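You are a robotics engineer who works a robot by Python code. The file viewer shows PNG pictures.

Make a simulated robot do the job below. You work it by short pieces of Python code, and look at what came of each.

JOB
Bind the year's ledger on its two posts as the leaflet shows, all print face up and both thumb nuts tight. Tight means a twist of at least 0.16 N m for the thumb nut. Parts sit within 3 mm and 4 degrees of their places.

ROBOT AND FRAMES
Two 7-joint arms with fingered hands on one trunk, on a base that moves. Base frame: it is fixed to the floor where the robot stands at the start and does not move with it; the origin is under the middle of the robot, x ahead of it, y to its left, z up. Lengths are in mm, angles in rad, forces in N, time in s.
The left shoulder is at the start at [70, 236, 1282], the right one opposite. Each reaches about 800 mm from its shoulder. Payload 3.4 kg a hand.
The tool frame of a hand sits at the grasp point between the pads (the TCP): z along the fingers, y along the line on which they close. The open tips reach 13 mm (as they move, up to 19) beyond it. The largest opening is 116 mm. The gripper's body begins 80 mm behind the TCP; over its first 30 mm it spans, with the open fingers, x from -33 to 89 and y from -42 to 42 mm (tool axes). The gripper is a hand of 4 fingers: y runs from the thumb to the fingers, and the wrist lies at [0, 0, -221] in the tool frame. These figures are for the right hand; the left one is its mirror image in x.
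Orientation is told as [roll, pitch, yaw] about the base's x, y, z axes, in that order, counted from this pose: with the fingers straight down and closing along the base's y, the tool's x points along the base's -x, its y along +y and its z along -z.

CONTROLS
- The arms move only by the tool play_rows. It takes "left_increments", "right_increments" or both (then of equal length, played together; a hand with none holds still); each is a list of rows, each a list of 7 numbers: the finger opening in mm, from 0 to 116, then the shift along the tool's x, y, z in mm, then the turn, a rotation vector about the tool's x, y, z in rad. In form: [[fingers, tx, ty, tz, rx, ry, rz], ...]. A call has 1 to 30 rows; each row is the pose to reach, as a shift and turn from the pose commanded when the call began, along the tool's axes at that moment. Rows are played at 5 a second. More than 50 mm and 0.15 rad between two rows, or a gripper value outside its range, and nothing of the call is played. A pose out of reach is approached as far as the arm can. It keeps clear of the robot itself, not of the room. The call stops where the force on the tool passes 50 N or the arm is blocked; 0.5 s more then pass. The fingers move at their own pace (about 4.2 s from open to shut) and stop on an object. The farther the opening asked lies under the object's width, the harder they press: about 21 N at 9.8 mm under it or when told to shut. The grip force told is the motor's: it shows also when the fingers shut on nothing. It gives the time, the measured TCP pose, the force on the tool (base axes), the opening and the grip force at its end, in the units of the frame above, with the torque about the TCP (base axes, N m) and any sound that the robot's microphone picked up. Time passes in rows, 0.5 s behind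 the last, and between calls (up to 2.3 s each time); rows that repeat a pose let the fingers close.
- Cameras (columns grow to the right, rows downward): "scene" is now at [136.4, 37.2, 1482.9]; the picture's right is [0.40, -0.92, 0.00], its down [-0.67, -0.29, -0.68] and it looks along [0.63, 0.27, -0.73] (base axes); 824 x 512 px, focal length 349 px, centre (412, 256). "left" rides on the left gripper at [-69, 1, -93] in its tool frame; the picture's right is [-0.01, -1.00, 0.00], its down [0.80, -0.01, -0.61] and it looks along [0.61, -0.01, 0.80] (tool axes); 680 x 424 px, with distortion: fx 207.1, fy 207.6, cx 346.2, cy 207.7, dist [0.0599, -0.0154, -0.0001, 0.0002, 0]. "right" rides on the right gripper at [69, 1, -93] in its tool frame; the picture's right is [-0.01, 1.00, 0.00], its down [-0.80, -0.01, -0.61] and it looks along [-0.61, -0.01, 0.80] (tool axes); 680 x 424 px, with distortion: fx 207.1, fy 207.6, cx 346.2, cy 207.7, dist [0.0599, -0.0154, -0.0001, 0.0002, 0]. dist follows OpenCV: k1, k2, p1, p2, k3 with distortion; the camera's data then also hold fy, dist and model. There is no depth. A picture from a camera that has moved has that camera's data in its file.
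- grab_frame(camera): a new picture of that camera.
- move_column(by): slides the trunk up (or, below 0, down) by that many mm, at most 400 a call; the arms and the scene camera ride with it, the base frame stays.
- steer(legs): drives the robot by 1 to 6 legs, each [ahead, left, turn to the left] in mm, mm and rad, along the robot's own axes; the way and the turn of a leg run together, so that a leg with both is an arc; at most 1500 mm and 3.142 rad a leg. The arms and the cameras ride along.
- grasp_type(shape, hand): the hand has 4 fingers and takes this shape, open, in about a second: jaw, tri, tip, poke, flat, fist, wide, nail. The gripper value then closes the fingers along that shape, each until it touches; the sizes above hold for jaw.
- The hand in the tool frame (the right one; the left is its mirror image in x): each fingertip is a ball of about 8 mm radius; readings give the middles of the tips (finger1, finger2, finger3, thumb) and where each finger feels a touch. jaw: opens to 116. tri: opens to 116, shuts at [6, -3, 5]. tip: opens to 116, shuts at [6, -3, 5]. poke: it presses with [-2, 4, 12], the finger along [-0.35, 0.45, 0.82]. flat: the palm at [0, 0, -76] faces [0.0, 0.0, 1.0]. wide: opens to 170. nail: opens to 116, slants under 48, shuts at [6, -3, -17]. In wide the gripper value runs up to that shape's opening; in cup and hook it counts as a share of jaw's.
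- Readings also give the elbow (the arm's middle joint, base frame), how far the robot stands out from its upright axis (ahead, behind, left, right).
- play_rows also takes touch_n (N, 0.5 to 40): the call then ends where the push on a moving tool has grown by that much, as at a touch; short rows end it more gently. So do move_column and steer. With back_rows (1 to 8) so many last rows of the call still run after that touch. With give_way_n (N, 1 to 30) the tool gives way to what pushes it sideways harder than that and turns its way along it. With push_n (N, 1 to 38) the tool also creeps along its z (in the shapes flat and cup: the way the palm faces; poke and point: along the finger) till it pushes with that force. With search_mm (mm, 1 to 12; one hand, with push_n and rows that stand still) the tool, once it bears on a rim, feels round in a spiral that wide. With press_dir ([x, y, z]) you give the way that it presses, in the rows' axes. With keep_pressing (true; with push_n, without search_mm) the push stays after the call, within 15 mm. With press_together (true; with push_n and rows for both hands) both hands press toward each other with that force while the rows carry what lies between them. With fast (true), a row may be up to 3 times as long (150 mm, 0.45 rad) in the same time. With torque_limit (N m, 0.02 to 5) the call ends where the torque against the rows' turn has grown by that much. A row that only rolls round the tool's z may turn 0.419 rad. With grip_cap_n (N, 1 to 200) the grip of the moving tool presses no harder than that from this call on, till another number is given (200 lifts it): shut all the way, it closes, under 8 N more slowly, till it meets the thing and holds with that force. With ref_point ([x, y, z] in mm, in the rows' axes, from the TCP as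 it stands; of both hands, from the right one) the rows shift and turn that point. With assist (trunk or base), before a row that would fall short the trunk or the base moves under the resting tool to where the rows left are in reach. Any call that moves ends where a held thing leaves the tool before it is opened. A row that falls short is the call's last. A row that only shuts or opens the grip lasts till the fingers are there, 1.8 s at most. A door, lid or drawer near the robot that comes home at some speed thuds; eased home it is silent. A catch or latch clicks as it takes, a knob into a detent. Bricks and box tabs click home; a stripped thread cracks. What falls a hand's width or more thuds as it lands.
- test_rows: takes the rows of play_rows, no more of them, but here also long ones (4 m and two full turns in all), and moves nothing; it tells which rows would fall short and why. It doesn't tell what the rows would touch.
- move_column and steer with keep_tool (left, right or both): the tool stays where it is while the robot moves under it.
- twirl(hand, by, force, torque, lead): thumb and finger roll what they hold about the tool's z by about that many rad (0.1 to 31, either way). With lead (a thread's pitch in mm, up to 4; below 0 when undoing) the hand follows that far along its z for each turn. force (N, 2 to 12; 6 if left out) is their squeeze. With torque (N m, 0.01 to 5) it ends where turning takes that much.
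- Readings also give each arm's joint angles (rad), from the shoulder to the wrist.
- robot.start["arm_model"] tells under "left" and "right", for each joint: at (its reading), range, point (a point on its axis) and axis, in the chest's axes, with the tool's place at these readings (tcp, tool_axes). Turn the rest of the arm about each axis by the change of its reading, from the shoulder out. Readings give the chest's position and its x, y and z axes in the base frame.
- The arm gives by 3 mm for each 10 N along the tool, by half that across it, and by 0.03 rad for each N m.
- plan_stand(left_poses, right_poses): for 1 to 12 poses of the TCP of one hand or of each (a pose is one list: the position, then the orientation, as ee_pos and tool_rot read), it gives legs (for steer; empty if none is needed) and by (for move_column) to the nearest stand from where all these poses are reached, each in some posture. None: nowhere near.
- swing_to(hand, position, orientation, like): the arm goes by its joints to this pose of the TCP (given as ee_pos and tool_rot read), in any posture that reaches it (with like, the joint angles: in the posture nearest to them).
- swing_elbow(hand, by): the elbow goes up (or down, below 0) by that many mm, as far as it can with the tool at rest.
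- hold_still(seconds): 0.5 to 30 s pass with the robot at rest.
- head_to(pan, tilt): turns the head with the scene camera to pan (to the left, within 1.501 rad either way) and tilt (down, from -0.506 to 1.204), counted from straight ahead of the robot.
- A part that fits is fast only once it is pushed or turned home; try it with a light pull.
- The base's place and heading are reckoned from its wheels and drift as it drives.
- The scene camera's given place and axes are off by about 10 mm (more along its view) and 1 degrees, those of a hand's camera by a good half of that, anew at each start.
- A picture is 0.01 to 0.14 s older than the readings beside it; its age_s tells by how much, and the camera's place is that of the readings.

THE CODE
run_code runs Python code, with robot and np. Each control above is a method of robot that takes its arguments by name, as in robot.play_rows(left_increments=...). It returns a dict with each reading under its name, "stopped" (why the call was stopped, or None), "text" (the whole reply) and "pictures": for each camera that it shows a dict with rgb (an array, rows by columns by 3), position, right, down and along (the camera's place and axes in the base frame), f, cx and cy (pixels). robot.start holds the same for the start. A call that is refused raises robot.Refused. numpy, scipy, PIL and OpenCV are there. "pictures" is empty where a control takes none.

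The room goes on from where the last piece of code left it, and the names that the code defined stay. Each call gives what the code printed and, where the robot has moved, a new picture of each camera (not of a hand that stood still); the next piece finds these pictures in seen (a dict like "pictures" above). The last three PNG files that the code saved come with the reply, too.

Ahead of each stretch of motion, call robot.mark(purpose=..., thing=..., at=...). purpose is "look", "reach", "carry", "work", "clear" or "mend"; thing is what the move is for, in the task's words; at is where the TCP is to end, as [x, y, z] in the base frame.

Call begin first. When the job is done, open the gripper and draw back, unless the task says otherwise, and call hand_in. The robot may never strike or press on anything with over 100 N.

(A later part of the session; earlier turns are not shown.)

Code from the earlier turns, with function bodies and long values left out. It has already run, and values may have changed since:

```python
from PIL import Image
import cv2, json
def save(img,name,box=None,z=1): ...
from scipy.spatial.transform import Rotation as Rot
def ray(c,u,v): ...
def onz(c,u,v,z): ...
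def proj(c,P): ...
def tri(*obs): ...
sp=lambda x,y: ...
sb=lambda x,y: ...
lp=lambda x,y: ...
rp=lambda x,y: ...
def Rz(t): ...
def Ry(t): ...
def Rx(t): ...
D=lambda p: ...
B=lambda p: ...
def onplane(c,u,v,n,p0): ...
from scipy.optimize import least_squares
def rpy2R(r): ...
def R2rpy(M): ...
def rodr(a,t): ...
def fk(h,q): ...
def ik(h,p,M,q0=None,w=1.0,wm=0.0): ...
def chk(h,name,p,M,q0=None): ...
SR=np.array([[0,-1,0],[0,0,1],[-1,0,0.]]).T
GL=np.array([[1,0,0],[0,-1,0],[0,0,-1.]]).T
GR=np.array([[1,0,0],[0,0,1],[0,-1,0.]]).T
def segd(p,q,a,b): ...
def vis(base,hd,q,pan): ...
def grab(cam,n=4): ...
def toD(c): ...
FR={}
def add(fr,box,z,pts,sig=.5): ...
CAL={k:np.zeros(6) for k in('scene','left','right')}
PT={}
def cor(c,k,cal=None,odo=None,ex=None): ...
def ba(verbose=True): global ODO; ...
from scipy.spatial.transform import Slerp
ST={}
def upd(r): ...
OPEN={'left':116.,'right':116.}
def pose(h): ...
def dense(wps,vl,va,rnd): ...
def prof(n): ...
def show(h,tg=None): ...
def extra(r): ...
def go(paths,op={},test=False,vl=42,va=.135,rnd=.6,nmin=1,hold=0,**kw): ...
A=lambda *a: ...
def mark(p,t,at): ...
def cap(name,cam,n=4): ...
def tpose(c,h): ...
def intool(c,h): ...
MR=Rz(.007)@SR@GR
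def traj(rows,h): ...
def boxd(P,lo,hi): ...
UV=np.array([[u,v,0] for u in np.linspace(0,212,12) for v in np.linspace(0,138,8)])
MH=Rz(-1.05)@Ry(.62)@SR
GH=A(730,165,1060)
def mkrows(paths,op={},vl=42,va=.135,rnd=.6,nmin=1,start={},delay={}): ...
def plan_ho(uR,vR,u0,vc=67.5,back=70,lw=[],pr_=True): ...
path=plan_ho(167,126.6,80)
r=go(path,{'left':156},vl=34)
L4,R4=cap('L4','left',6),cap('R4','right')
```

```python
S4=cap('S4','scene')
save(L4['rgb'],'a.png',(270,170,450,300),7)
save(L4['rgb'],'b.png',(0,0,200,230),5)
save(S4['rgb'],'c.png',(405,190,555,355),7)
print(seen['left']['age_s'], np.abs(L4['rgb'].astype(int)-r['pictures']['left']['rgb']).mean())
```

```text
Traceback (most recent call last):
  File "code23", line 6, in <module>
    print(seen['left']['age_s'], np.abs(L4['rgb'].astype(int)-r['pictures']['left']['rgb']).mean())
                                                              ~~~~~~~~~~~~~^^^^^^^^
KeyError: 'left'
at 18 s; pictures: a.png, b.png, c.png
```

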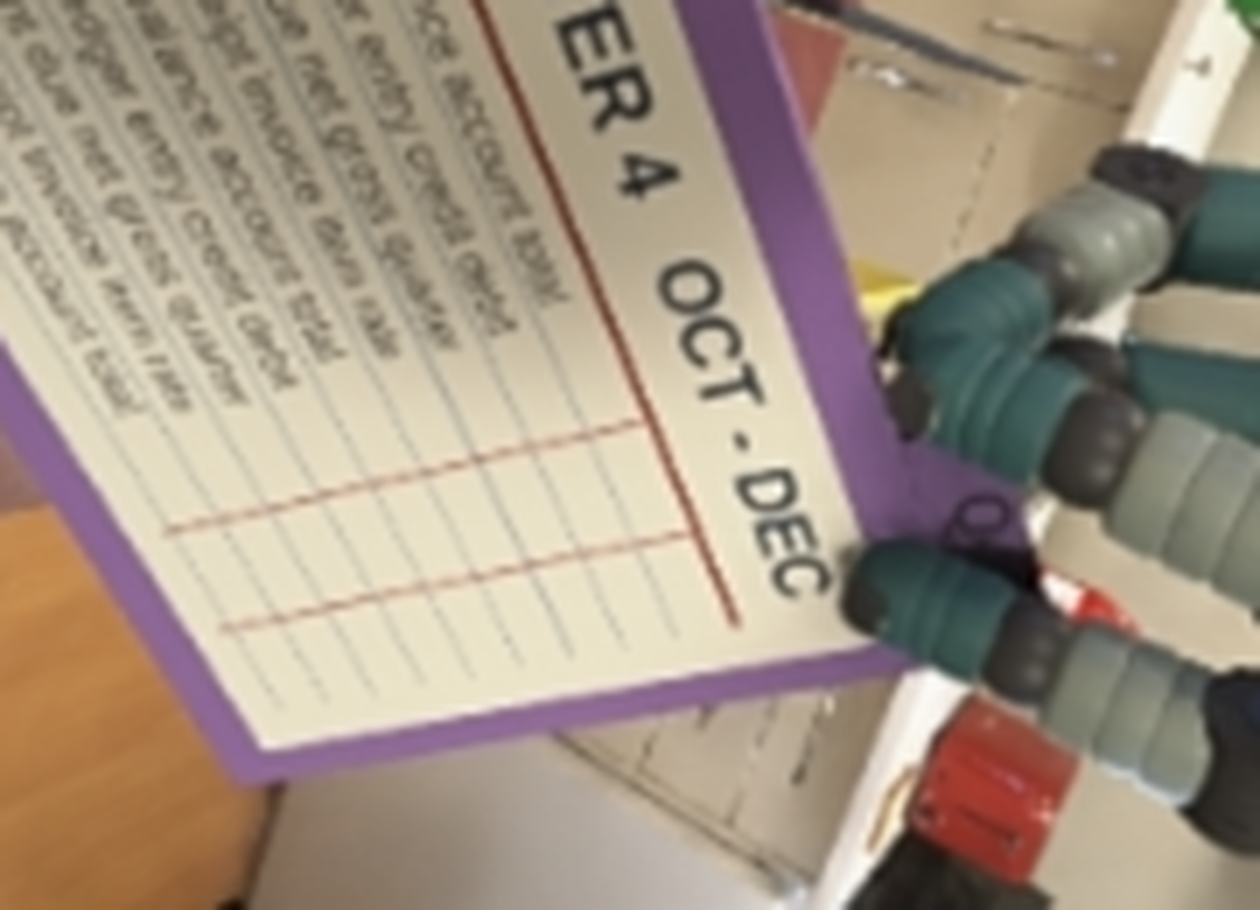

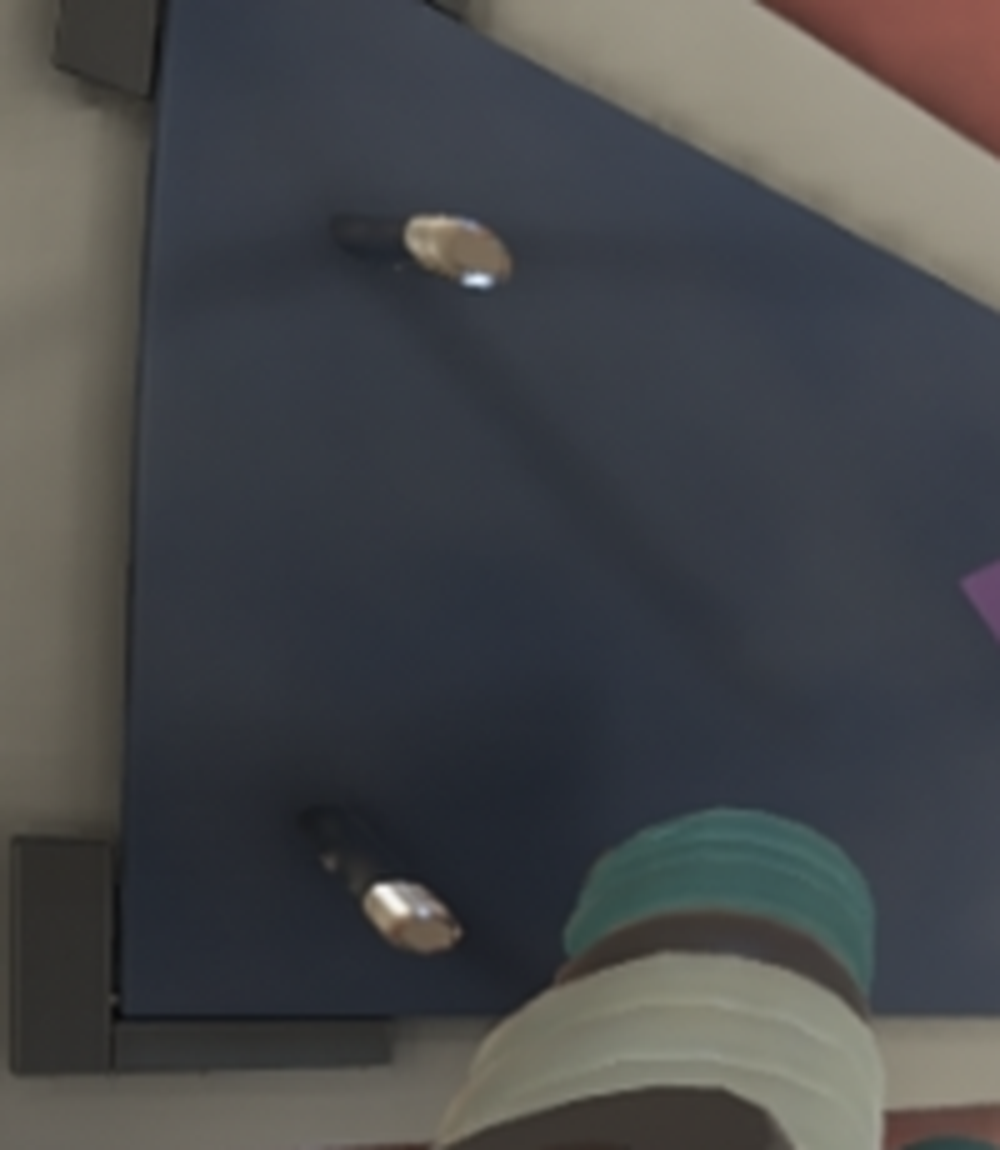

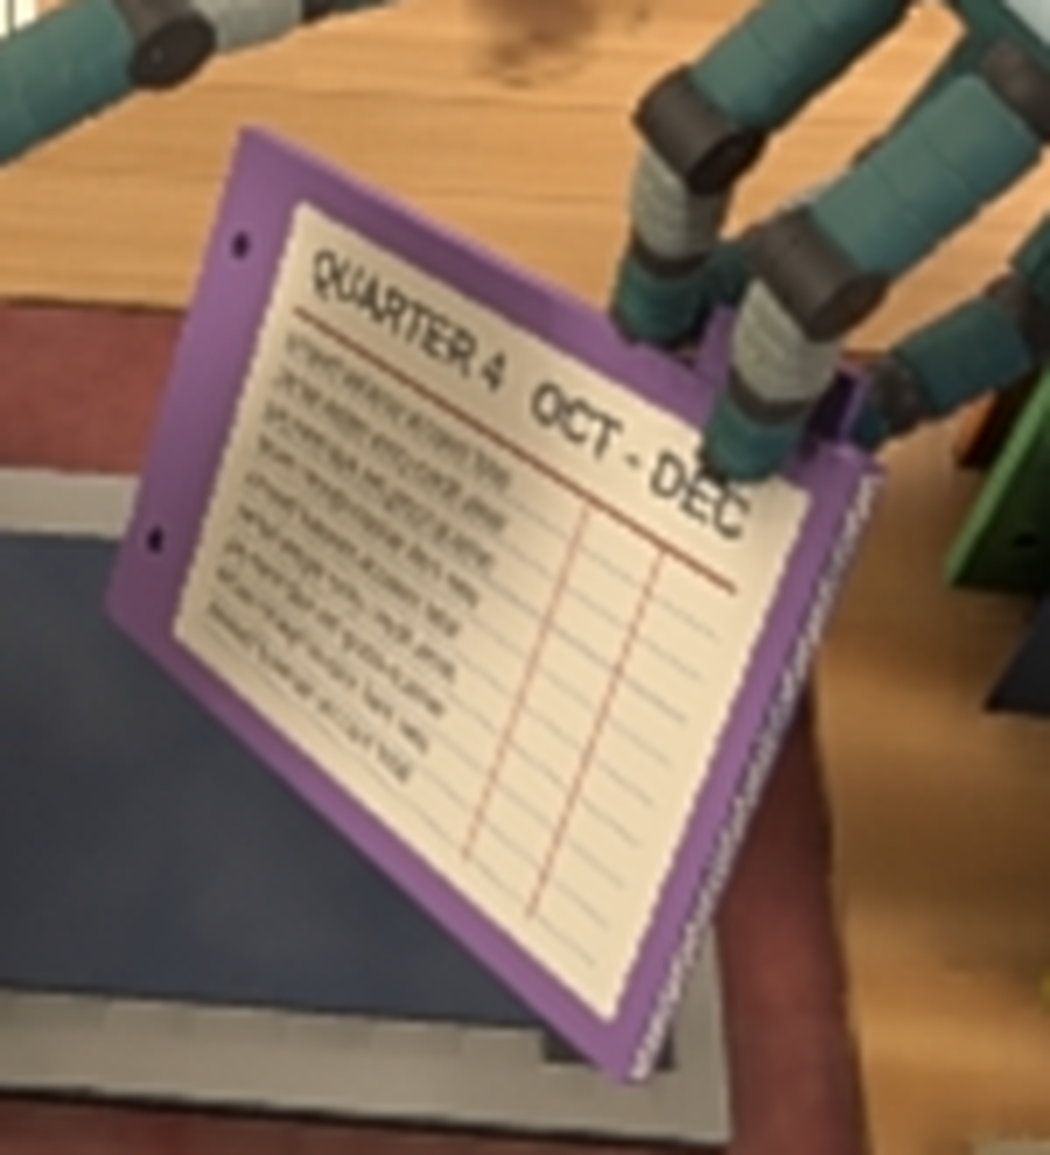

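```python
add('L4',(0,0),5,dict(pf1=(474,251),pn1=(429,933),cFL=(126,1013),kFL=(10,1074)),.3)
add('L4',(170,0),4,dict(q3TL=(945,486),q3TLb=(950,461),q1TL=(895,591),q1TLb=(902,566)),.6)
ba(False);print(CAL);print({k:PT[k].round(2) for k in('pn1','pf1','cFL','cBL','q4TR','q4TRb','q4TL','q4TLb')})
def CC(f): k,c,st=FR[f];return cor(c,k)
def px(box,z,pts): return {n:A(box[0]+x/z-.5,box[1]+y/z-.5) for n,(x,y) in pts.items()}
def secmodel(d):
    W,H,hu,hv,pl,pr,pb,pt=d
    return dict(BL=(0,0),TL=(0,H),BR=(W,0),TR=(W,H),hn=(hu,hv-40),hf=(hu,hv+40),pBL=(pl,pb),pTL=(pl,pt),pBR=(pr,pb),pTR=(pr,pt))
DIM=A(210,135,15,67.5,32,202,7,124)
def fitsec(views,p0,M0,dims=None,free=False,verbose=True):
    dims=DIM if dims is None else dims
    def F(x):
        M=Rot.from_rotvec(x[3:6]).as_matrix()@M0;m=secmodel(x[6:] if free else dims);r=[]
        for f,pts,sg in views:
            P=np.array([x[:3]+M@A(*m[n],0) for n in pts]);r.append(((proj(CC(f),P)-np.array(list(pts.values())))/sg).ravel())
        return np.concatenate(r)
    o=least_squares(F,np.r_[p0,0,0,0,dims] if free else np.r_[p0,0,0,0],x_scale='jac')
    if verbose: print('res',o.fun.round(1))
    return o.x[:3],Rot.from_rotvec(o.x[3:6]).as_matrix()@M0,o.x[6:]
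vL={**px((170,0),4,dict(BL=(87,467),TL=(667,162),hn=(228,486),hf=(562,327),pBL=(219,596),pTL=(686,395))),**px((270,170),7,dict(BR=(242,787),pBR=(262,750)))}
vS=px((405,190),7,dict(TL=(241,130),BL=(104,612),BR=(622,1086),TR=(858,474),hn=(155,541),hf=(240,245),pTL=(302,203),pBL=(173,633),pBR=(610,1022),pTR=(809,492)))
print(fitsec([('L4',vL,.25)],GH-MH@A(80,67,0),MH))
p,M,d=fitsec([('L4',vL,.25),('S4',vS,.8)],GH-MH@A(80,67,0),MH,free=True);print(p,M,d)
print('rel to plan',Rot.from_matrix(MH.T@M).as_rotvec())
pr,Mr=pose('right');print('right tips in section frame',[(M.T@(pr+Mr@np.array(t)-p)).round(1) for t in ST['right_fingertips']])
for n,(u,v) in secmodel(d).items(): print(n,(p+M@A(u,v,0)).round(1))
```

```text
{'scene': array([ 4.483, -3.077, -7.1  ,  0.008,  0.   , -0.005]), 'left': array([-3.621, -0.564,  5.66 , -0.001,  0.007, -0.004]), 'right': array([-1.583,  4.876,  0.73 , -0.003, -0.002,  0.009])}
{'pn1': array([656.55, 269.94, 945.42]), 'pf1': array([737.01, 270.34, 945.3 ]), 'cFL': array([627.2 , 286.48, 896.55]), 'cBL': array([766.26, 286.94, 896.7 ]), 'q4TR': array([ 689.23, -235.81, 1023.42]), 'q4TRb': array([ 697.38, -235.93, 1023.39]), 'q4TL': array([ 687.62,  -25.16, 1023.58]), 'q4TLb': array([ 696.08,  -24.97, 1023.5 ])}
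res [ 1.2 -2.3  1.5 -4.   6.7  4.2  3.4  3.5 -7.   3.3 -5.1 -2.4  0.6 -1.1 -2.9 -0.8]
(array([719.021, 214.502, 931.912]), array([[-0.74 ,  0.581, -0.337],
       [-0.535, -0.207,  0.819],
       [ 0.406,  0.787,  0.464]]), array([], dtype=float64))
res [ 0.2 -1.1 -0.2  0.8  0.8 -0.1 -0.9  0.1 -1.   0.6 -0.1  0.2 -1.2  0.9  1.  -0.6 -0.2 -1.6  0.1 -0.9  0.6 -0.5  0.9 -2.2  0.4 -1.1  0.  -0.6 -0.3 -1.   0.3
 -0.6  0.4 -0.7  0.3 -0.4]
[718.732 214.996 932.695] [[-0.743  0.569 -0.353]
 [-0.538 -0.192  0.821]
 [ 0.399  0.8    0.448]] [210.492 134.575  13.582  67.576  31.637 201.911   9.416 125.174]
rel to plan [ 0.129 -0.132  0.402]
right tips in section frame [array([188.7, 130.1,   4.8]), array([154.9, 145.4,   3.7]), array([154.2, 146.4,  -5.6]), array([186.7, 128.3, -12.5])]
BL [718.7 215.  932.7]
TL [ 795.2  189.1 1040.3]
BR [ 562.4  101.8 1016.6]
TR [ 638.9   76.  1124.3]
hn [724.3 202.4 960.2]
hf [ 769.8  187.  1024.2]
pBL [700.6 196.2 952.8]
pTL [ 766.4  173.9 1045.4]
pBR [ 574.1  104.6 1020.8]
pTR [ 639.9   82.4 1113.3]
at 18 s; pictures: none, as the robot has not moved
```

```python
DIM=d.copy();SECp,SECM=p,M
g=p+M@A(82,67.3,-5.5)
path={'left':[(g+M[:,2]*42,M@GL),(g,M@GL)]}
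rows=mkrows(path,vl=22,va=.11);t=robot.test_rows(**rows)['text'];print(t)
if 'every row is in reach' in t:
    mark('reach','quarter 4 section',g)
    r=go(path,vl=22,va=.11);show('right')
    L5,R5=cap('L5','left',6),cap('R5','right')
    save(L5['rgb'],'a.png',(100,0,600,300),3)
```

```text
every row is in reach
left fingertips at the last pose, as now bent (base frame): [[537.0, 428.0, 942.0], [518.0, 398.0, 957.0], [622.0, 405.0, 1096.0], [641.0, 434.0, 1081.0]]
left [ 697.1  155.  1015.8] err [-0.9  1.6 -1. ] [ 0.004  0.    -0.006] F [-0.6 -0.5 -0.6] T [ 0.02 -0.02  0.01] w 158.2 g 0.1
t 20.3 stopped: None {'right_touch': [[19.6, 5.3, 4.2], None, None, [18.3, -3.2, 5.3]], "left joints allow a turn about the tool's z of": [4.363, -3.316]}
right [ 673.    91.7 1112. ]  F [ 0.  -0.7 -2.2] T [-0.11  0.   -0.01] w 2.6 g 20.4
at 20 s; pictures: scene, left, a.png
```

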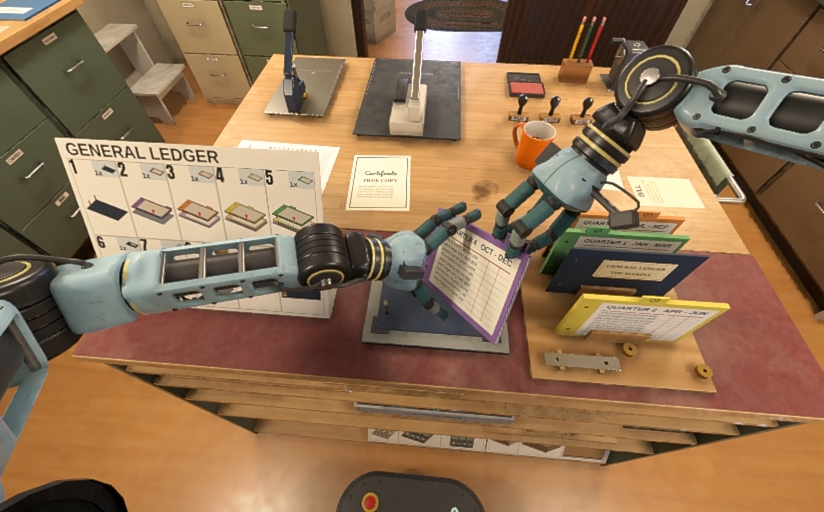

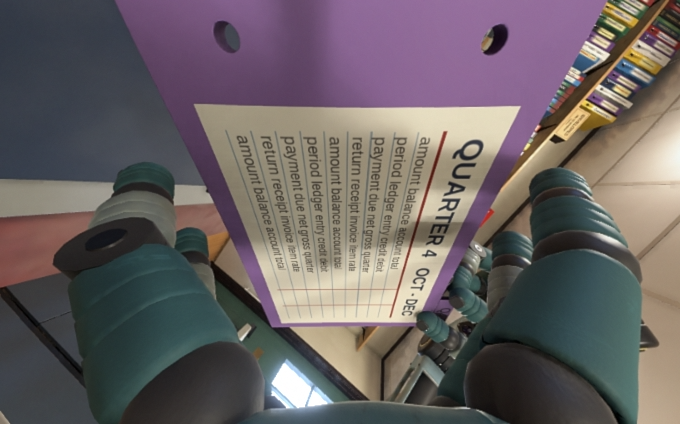

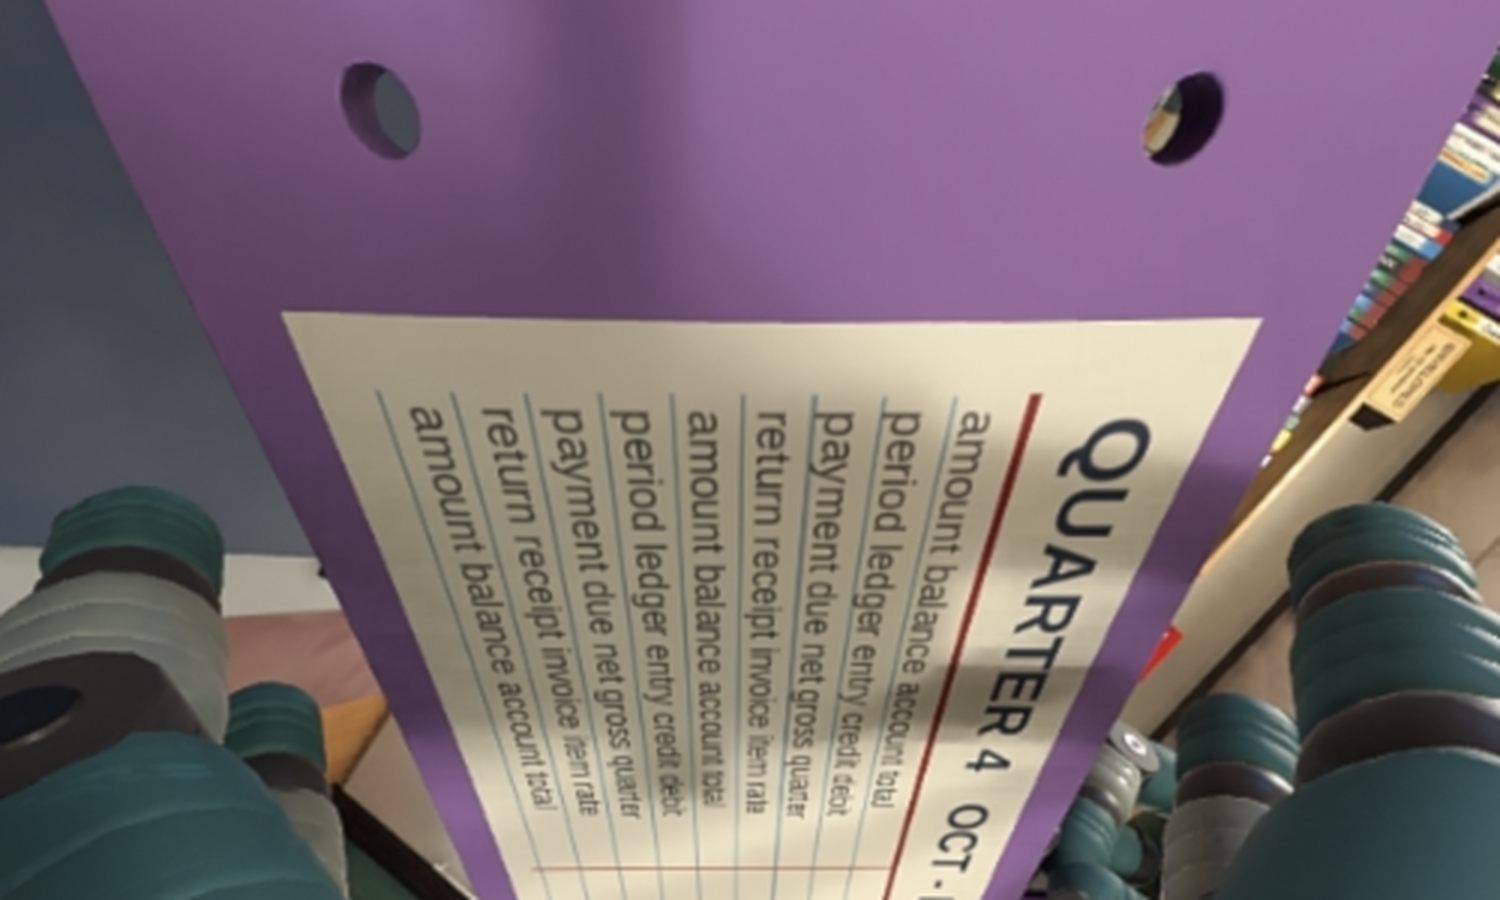

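```python
from scipy.ndimage import map_coordinates,gaussian_filter
def edgepts(d,hr,outer=True,prt=True):
    W,H,hu,hv,pl,pr,pb,pt=d;E=[]
    def line(a,b,n,tag,k):
        for t in np.linspace(.04,.96,k):E.append((*(A(*a)*(1-t)+A(*b)*t),*n,tag))
    if outer:
        line((0,0),(W,0),(0,-1),0,40);line((0,H),(W,H),(0,1),1,40);line((0,0),(0,H),(-1,0),2,24);line((W,0),(W,H),(1,0),3,16)
    if prt:
        line((pl,pb),(pr,pb),(0,-1),4,30);line((pl,pt),(pr,pt),(0,1),5,30);line((pl,pb),(pl,pt),(-1,0),6,30);line((pr,pb),(pr,pt),(1,0),7,16)
    for j,c in enumerate((hv-40,hv+40)):
        for a in np.linspace(0,2*np.pi,32,endpoint=False):E.append((hu+hr*np.cos(a),c+hr*np.sin(a),np.cos(a),np.sin(a),8+j))
    return np.array(E)
def findedges(img,uv,nn,rad,thr):
    ts=np.arange(-rad-1,rad+1.01,.1);X=uv[:,None,:]+nn[:,None,:]*ts[None,:,None]
    V=np.stack([map_coordinates(img[...,k],[X[...,1],X[...,0]],order=3,mode='nearest') for k in range(3)],-1)
    G=np.linalg.norm(V[:,10:]-V[:,:-10],axis=-1);tt=ts[5:-5];j=G.argmax(1);gm=G.max(1)
    ok=(gm>thr)&(j>0)&(j<len(tt)-1)&(uv[:,0]>3)&(uv[:,0]<img.shape[1]-4)&(uv[:,1]>3)&(uv[:,1]<img.shape[0]-4)
    return uv+nn*tt[j][:,None],ok
HR=4.25
def refine(f,p,M,dims=None,hr=None,free=(),rads=(8,4,2,1.5),out=None,thr=7,ep=edgepts,**kw):
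    c=CC(f);img=gaussian_filter(c['rgb'].astype(float),(.6,.6,0));y=np.r_[DIM if dims is None else dims,HR if hr is None else hr];free=list(free)
    for rad in rads:
        E=ep(y[:8],y[8],**kw);P=p+E[:,:2]@M[:,:2].T;uv=proj(c,P);tg=proj(c,P+.1*np.c_[-E[:,3],E[:,2]]@M[:,:2].T)-uv
        nn=np.c_[-tg[:,1],tg[:,0]];nn/=np.linalg.norm(nn,axis=1)[:,None];q,ok=findedges(img,uv,nn,rad,thr)
        def F(x):
            yy=y.copy();yy[free]=x[6:];Ee=ep(yy[:8],yy[8],**kw) if free else E;MM=Rot.from_rotvec(x[3:6]).as_matrix()@M
            return ((proj(c,x[:3]+Ee[ok,:2]@MM[:,:2].T)-q[ok])*nn[ok]).sum(1)
        o=least_squares(F,np.r_[p,0,0,0,y[free]],x_scale='jac',loss='cauchy',f_scale=rad/5)
        p=o.x[:3];M=Rot.from_rotvec(o.x[3:6]).as_matrix()@M;y[free]=o.x[6:]
    print('edge res',{int(t):(int((E[ok,4]==t).sum()),round(float(np.median(o.fun[E[ok,4]==t])),2),round(float(np.median(np.abs(o.fun[E[ok,4]==t]))),2)) for t in np.unique(E[ok,4])})
    if out:
        im=cv2.resize(c['rgb'],None,fx=2.5,fy=2.5,interpolation=cv2.INTER_CUBIC);E=ep(y[:8],y[8],**kw)
        for u,v in proj(c,p+E[:,:2]@M[:,:2].T):
            if abs(u)<2000 and abs(v)<2000: cv2.circle(im,(int(round((u+.5)*2.5-.5)),int(round((v+.5)*2.5-.5))),1,(0,255,0),-1)
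        Image.fromarray(im).save(out)
    return p,M,y
def rel(f,p,M,h='left',d=None):
    d=DIM if d is None else d
    tp,tM=tpose(FR[f][1],h);pp,MM=tM.T@(p-tp),tM.T@M
    print('in tool: hn',(pp+MM@A(d[2],d[3]-40,0)).round(2),'hf',(pp+MM@A(d[2],d[3]+40,0)).round(2),'TCP in sec',(-MM.T@pp).round(1),'rot',Rot.from_matrix(MM@GL).as_rotvec().round(3))
    return pp,MM
p,M,_=fitsec([('L5',{**px((100,0),3,dict(hn=(380,110),hf=(1184,118),pBL=(282,311),pTL=(1263,318))),'pBR':A(279,322)},.3)],SECp,SECM)
p,M,y=refine('L5',p,M,free=range(9) if False else(0,1,3,4,5,6,7,8),rads=(4,2,1.5),out='a.png');print(y);rel('L5',p,M)
print('moved',p-SECp,Rot.from_matrix(M@SECM.T).as_rotvec())
```

```text
res [ 1.5  0.6 -1.5  1.3 -3.  -3.5  1.1  0.9  5.   0.8]
edge res {0: (36, -0.09, 0.1), 1: (34, -0.05, 0.2), 3: (15, -0.02, 0.12), 4: (30, 0.01, 0.09), 5: (29, 0.0, 0.1), 6: (30, -0.01, 0.11), 7: (16, -0.01, 0.11), 8: (32, -0.07, 0.16), 9: (30, 0.16, 0.23)}
[209.152 134.768  13.582  67.387  31.615 201.942   9.559 125.097   3.604]
in tool: hn [-68.01  37.93  -6.66] hf [-68.31 -42.07  -5.89] TCP in sec [81.8 65.3 -5.6] rot [-0.01  -0.01  -0.004]
moved [-0.521  2.458  1.592] [ 0.016  0.006 -0.   ]
at 20 s; pictures: a.png
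```

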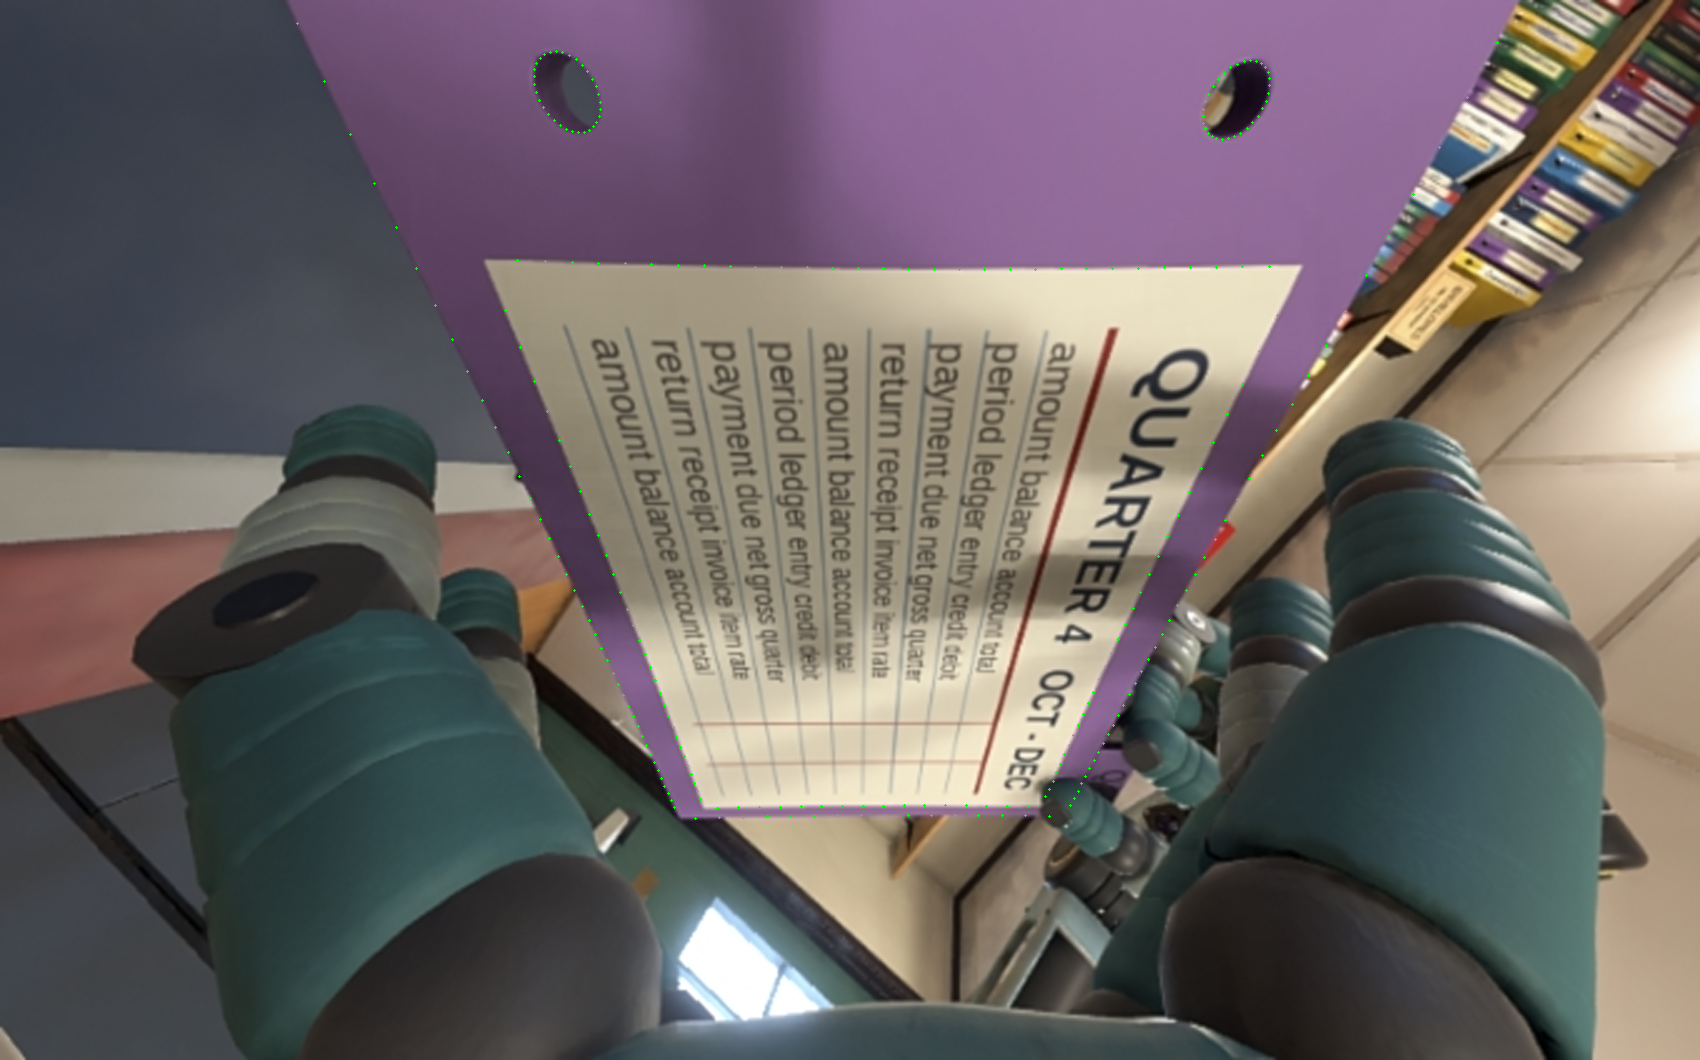

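```python
DIM=y[:8].copy();DIM[0]=210;HR=3.6;SECp,SECM=p,M
def drawtips(f,h,name,z=2.5):
    c=CC(f);tp,tM=tpose(c,h);im=cv2.resize(c['rgb'],None,fx=z,fy=z,interpolation=cv2.INTER_CUBIC)
    for t in c['st'][h+'_fingertips']:
        P=tp+tM@np.array(t);d=P-c['position'];d/=np.linalg.norm(d);a=np.cross(d,[0,0,1.]);a/=np.linalg.norm(a);b=np.cross(d,a)
        for u,v in proj(c,np.array([P+8*(a*np.cos(k)+b*np.sin(k)) for k in np.linspace(0,6.28,40)])): cv2.circle(im,(int((u+.5)*z),int((v+.5)*z)),1,(255,255,0),-1)
    Image.fromarray(im).save(name)
drawtips('L5','left','a.png');drawtips('R3','right','b.png')
```

```text
at 20 s; pictures: a.png, b.png
```

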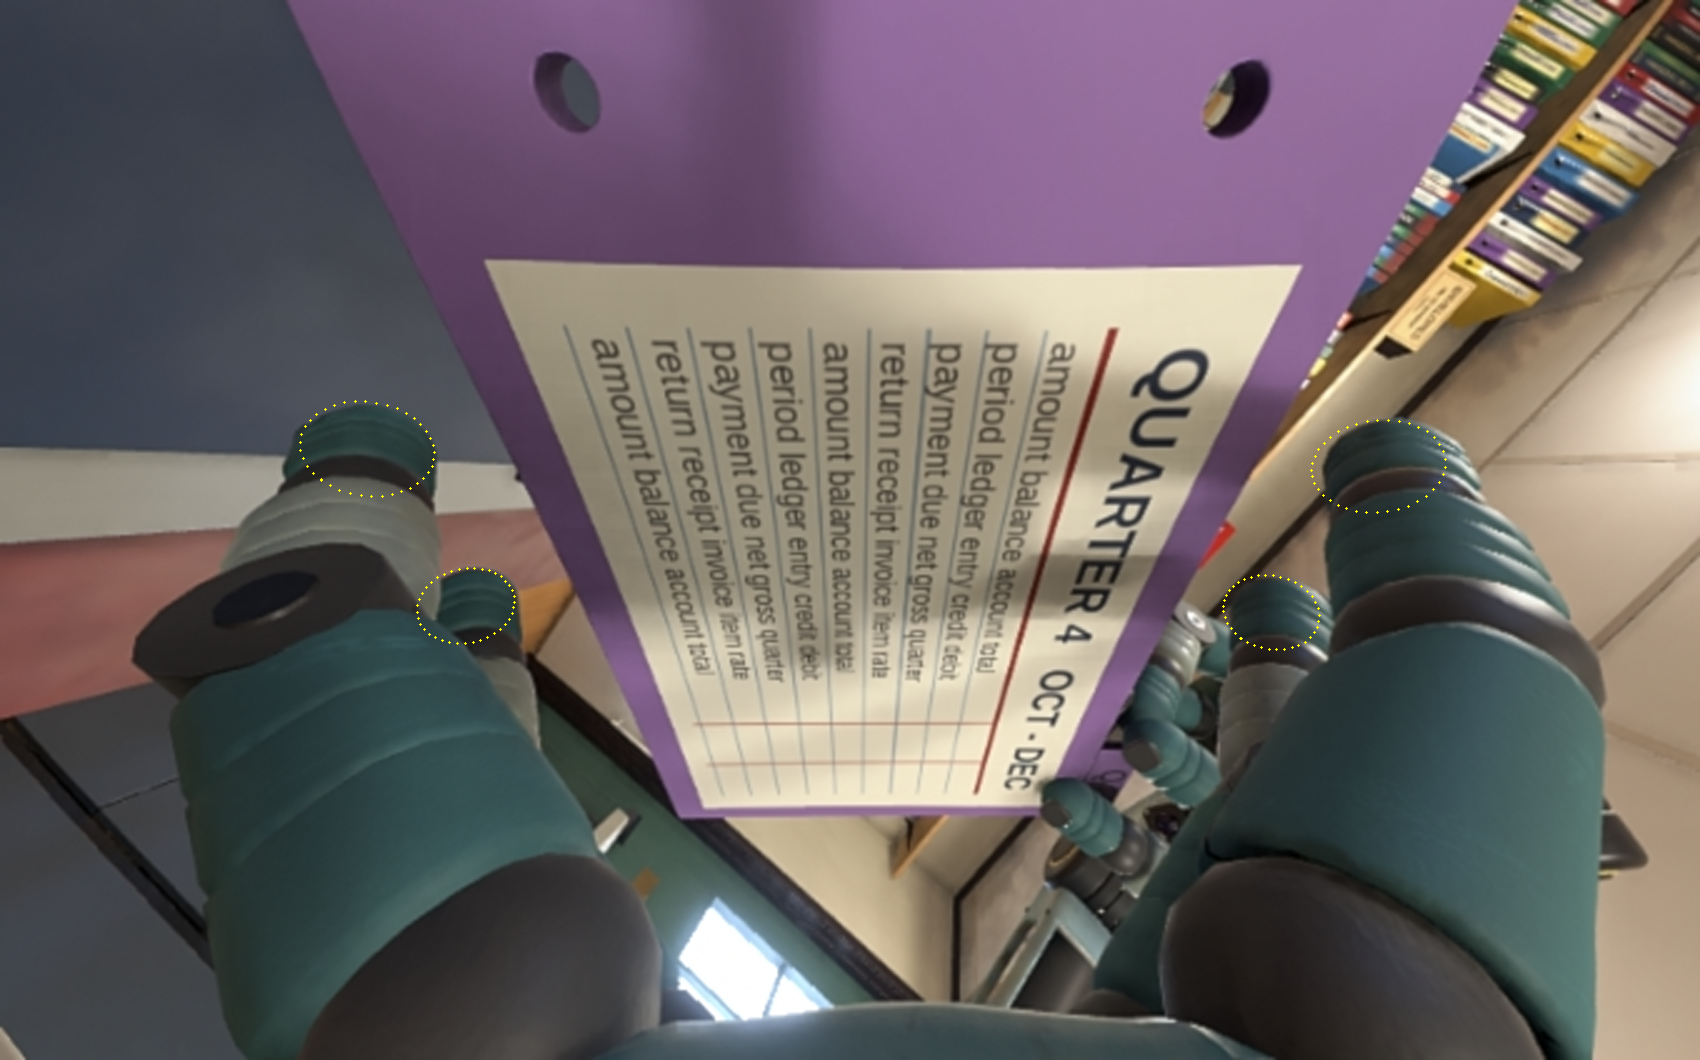

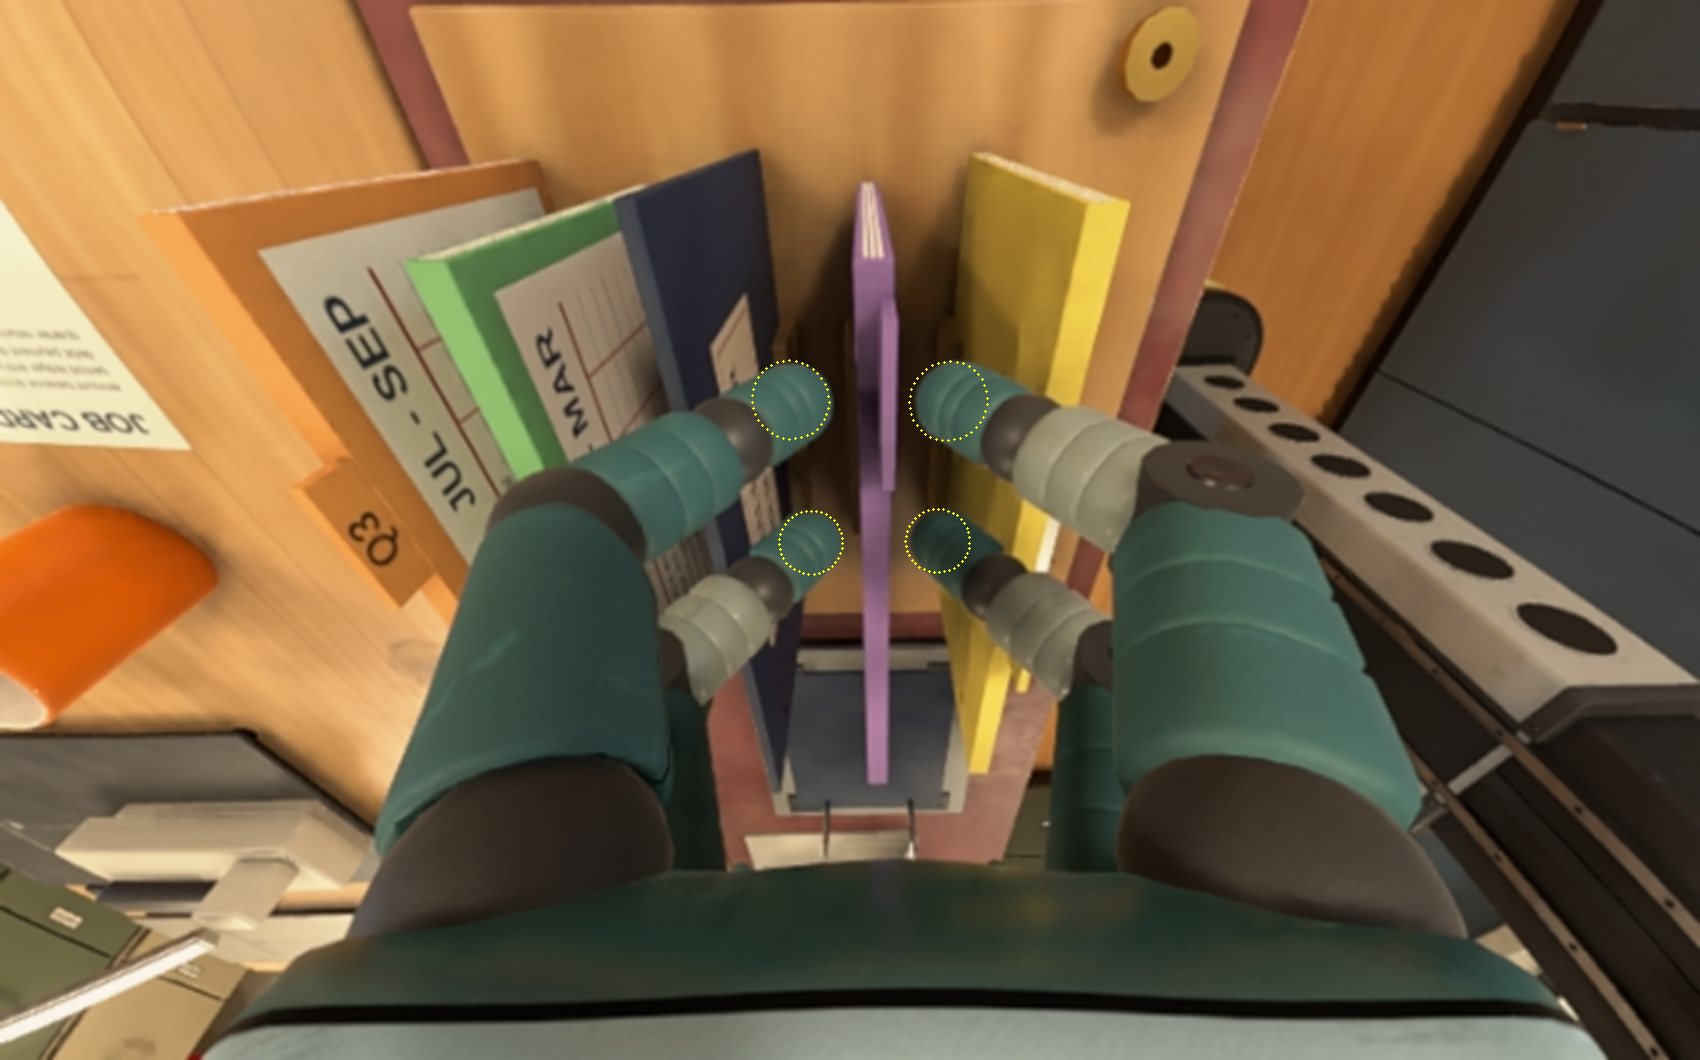

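```python
r=upd(robot.play_rows(left_increments=[[118,0,-1,.5,0,0,0]]+[[118,0,-1.6,1,0,0,0]]*7));OPEN['left']=118.
show('left');show('right');extra(r);print(r['left_fingertips'])
cap('L6','left',6);p,M,y=refine('L6',SECp,SECM);INH=rel('L6',p,M)
```

```text
left [ 697.7  155.4 1016.3]  F [-0.1  1.9  0. ] T [-0.1  -0.03 -0.03] w 131.8 g 20.5
right [ 673.8   91.3 1109.6]  F [-0.4 -2.5 -1.2] T [-0.1   0.02  0.  ] w 2.4 g 20.9
t 22.6 stopped: None {'left_mean force': [-0.53, 1.33, 0.01], 'left_touch': [[-18.4, 68.2, -2.0], [18.9, 66.7, -1.7], [18.4, -68.6, -0.2], [-19.3, -66.4, -0.6]], 'right_mean force': [0.56, -1.51, -1.42], 'right_touch': [[19.4, 4.8, 3.4], None, None, [18.1, -3.5, 5.2]], "left joints allow a turn about the tool's z of": [4.538, -3.316]}
[[-18.8, 73.2, 0.2], [19.4, 72.3, 0.7], [18.0, -74.6, 0.5], [-19.0, -72.8, 0.0]]
edge res {0: (36, -0.08, 0.14), 1: (30, 0.01, 0.24), 3: (15, 0.33, 0.33), 4: (30, 0.0, 0.09), 5: (29, 0.0, 0.09), 6: (30, -0.1, 0.1), 7: (16, -0.12, 0.14), 8: (32, -0.09, 0.19), 9: (31, 0.19, 0.21)}
in tool: hn [-67.79  39.32   0.31] hf [-68.43 -40.67   0.75] TCP in sec [81.7 66.2 -0.7] rot [-0.006  0.018 -0.008]
at 23 s; pictures: scene, left
```

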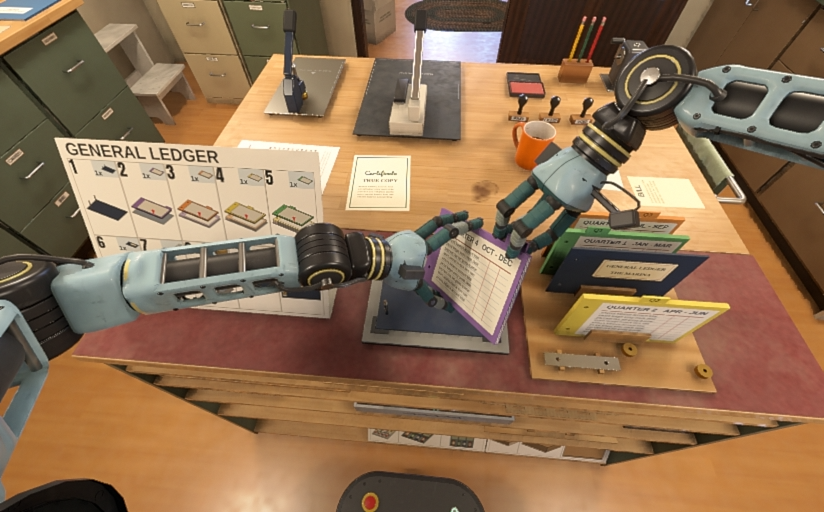

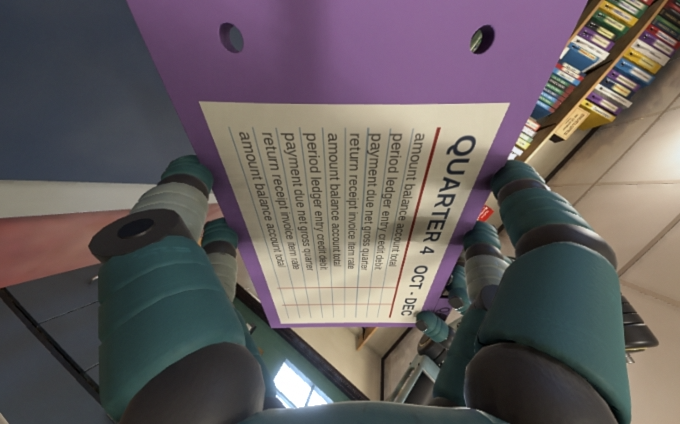

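```python
mark('mend','quarter 4 section',pose('left')[0]+5*pose('left')[1][:,2])
r=upd(robot.play_rows(left_increments=[[143,0,0,0,0,0,0],[143,0,0,2.5,0,0,0],[143,0,0,5.5,0,0,0],[143,0,0,5.5,0,0,0],[118,0,0,5.5,0,0,0],[118,0,0,5.5,0,0,0],[118,0,0,5.5,0,0,0]]))
show('left');show('right');extra(r);print(r['left_fingertips'])
cap('L7','left',6);p,M,y=refine('L7',p,M,rads=(10,6,3,1.5));INH=rel('L7',p,M)
```

```text
left [ 701.2  149.5 1013.7]  F [-0.9  1.1 -0.6] T [-0.03 -0.03 -0.02] w 138.4 g 21.0
right [ 673.9   91.2 1109.6]  F [ 0.6 -1.3 -1. ] T [-0.13  0.   -0.02] w 2.2 g 20.9
t 25.8 stopped: None {'left_mean force': [-0.53, 0.39, 0.08], 'left_touch': [[-18.8, 67.1, -7.0], [18.4, 66.3, -8.0], [19.6, -68.1, -7.9], [-19.4, -67.5, -6.7]], 'right_mean force': [0.49, -0.88, -1.47], 'right_touch': [[18.7, 4.8, 4.2], None, None, [17.8, -3.4, 5.0]], "left joints allow a turn about the tool's z of": [4.363, -3.316]}
[[-18.8, 73.6, -0.5], [18.6, 73.9, 0.0], [19.5, -75.4, -0.9], [-18.6, -75.4, -0.7]]
edge res {0: (34, -0.03, 0.2), 1: (30, -0.07, 0.19), 3: (15, 0.25, 0.25), 4: (30, -0.03, 0.09), 5: (29, 0.07, 0.08), 6: (30, -0.04, 0.11), 7: (16, -0.05, 0.15), 8: (32, 0.01, 0.18), 9: (32, 0.19, 0.24)}
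in tool: hn [-67.92  40.76  -7.74] hf [-68.18 -39.24  -7.88] TCP in sec [81.5 67.9 -8.7] rot [ 0.002  0.013 -0.003]
at 26 s; pictures: scene, left
```

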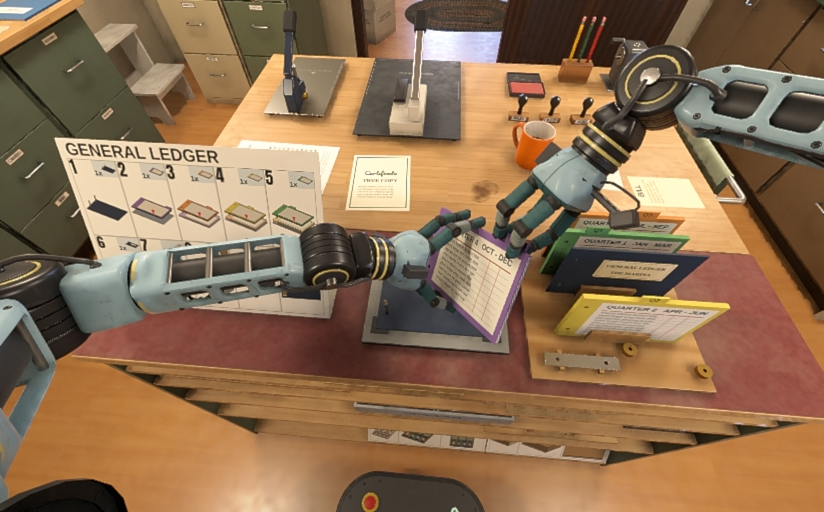

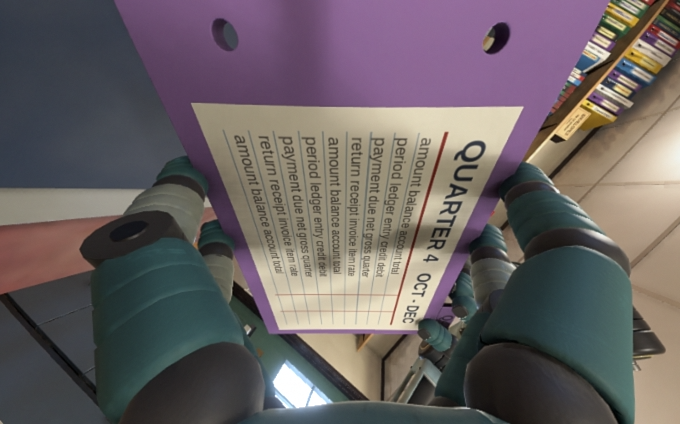

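```python
mark('clear','quarter 4 section',pose('right')[0])
r=upd(robot.play_rows(right_increments=[[26,0,0,0,0,0,0]]));OPEN['right']=26.
show('left');show('right');extra(r)
def inhand(name,rads=(6,3,1.5),**kw):
    global INH
    cap(name,'left',6);tp,tM=pose('left');p,M,y=refine(name,tp+tM@INH[0],tM@INH[1],rads=rads,**kw);INH=rel(name,p,M);return p,M
p,M=inhand('L8')
def placepose(h):
    # tool pose that puts the section level, holes over the posts, print face at height h
    a,b=PT['pn1'],PT['pf1'];v=b-a;v[2]=0;v/=np.linalg.norm(v);Ms=np.c_[np.cross(v,[0,0,1]),v,[0,0,1]]
    c=(a+b)/2;c[2]=h;ps=c-Ms@A(DIM[2],DIM[3],0);tM=Ms@INH[1].T
    return ps-tM@INH[0],tM
def clearance(path,**kw):
    rows=mkrows(path,**kw);o=[]
    for (b,Mb),(a,Ma) in zip(traj(rows,'left'),traj(rows,'right')):
        P=b+(INH[0]+(UV*[1,1.08,1]-[0,0,8])@INH[1].T)@Mb.T
        o.append((round(P[:,2].min()),round(boxd(P,(650,265,0),(742,275,946))),round(boxd(P,(640,-250,0),(830,-22,1037))),round(boxd((P-a)@Ma,(-33,-60,-250),(90,60,13)))))
    print('zmin,posts,rack,right',o);print(robot.test_rows(**rows)['text'].split('\n')[0])
tg=placepose(968);pl,Ml=pose('left');pr,Mr=pose('right')
mid=lambda a,b,t=.5:Slerp([0,1],Rot.from_matrix([a,b]))(t).as_matrix()
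path={'left':[((pl+tg[0])/2+[0,0,28],mid(Ml,tg[1],.6)),tg],'right':[(pr-Mr[:,2]*45,Mr),(A(800,-150,1120),mid(Mr,MR,.85)),(A(821.8,-184,1060),MR)]}
KW=dict(vl={'left':25,'right':40},va={'left':.11,'right':.135},delay={'left':3})
clearance(path,**KW)
```

```text
left [ 701.3  149.1 1013.4]  F [0.2 0.1 0.2] T [ 0.03 -0.01  0.01] w 138.3 g 21.4
right [ 673.4   92.4 1109.1]  F [ 0.7 -0.8 -0.2] T [0.02 0.02 0.  ] w 25.7 g 0.0
t 27.1 stopped: None {'left_mean force': [-0.32, 0.6, -0.02], 'left_touch': [[-19.3, 67.4, -7.0], [19.6, 66.8, -7.3], [19.5, -67.9, -7.8], [-18.6, -67.6, -7.5]], 'right_mean force': [0.34, -0.56, -0.06], "right joints allow a turn about the tool's z of": [1.571, -4.887]}
edge res {0: (33, -0.02, 0.12), 1: (32, -0.02, 0.23), 3: (15, 0.26, 0.27), 4: (30, -0.02, 0.02), 5: (30, -0.02, 0.08), 6: (30, 0.01, 0.11), 7: (16, -0.13, 0.13), 8: (32, -0.01, 0.11), 9: (31, 0.16, 0.26)}
in tool: hn [-66.93  39.82  -8.07] hf [-67.08 -40.18  -7.88] TCP in sec [80.6 67.1 -8. ] rot [-0.002 -0.    -0.002]
zmin,posts,rack,right [(928, 59, 109, 0), (928, 59, 109, 0), (928, 59, 109, 17), (929, 56, 108, 28), (931, 49, 103, 39), (935, 39, 97, 49), (940, 30, 92, 64), (946, 22, 88, 87), (953, 16, 84, 115), (960, 17, 79, 144), (967, 21, 74, 170), (968, 22, 69, 189), (965, 20, 70, 200), (963, 20, 77, 210), (962, 18, 85, 223), (960, 15, 91, 235), (960, 14, 93, 240)]
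every row is in reach
at 27 s; pictures: scene, right
```

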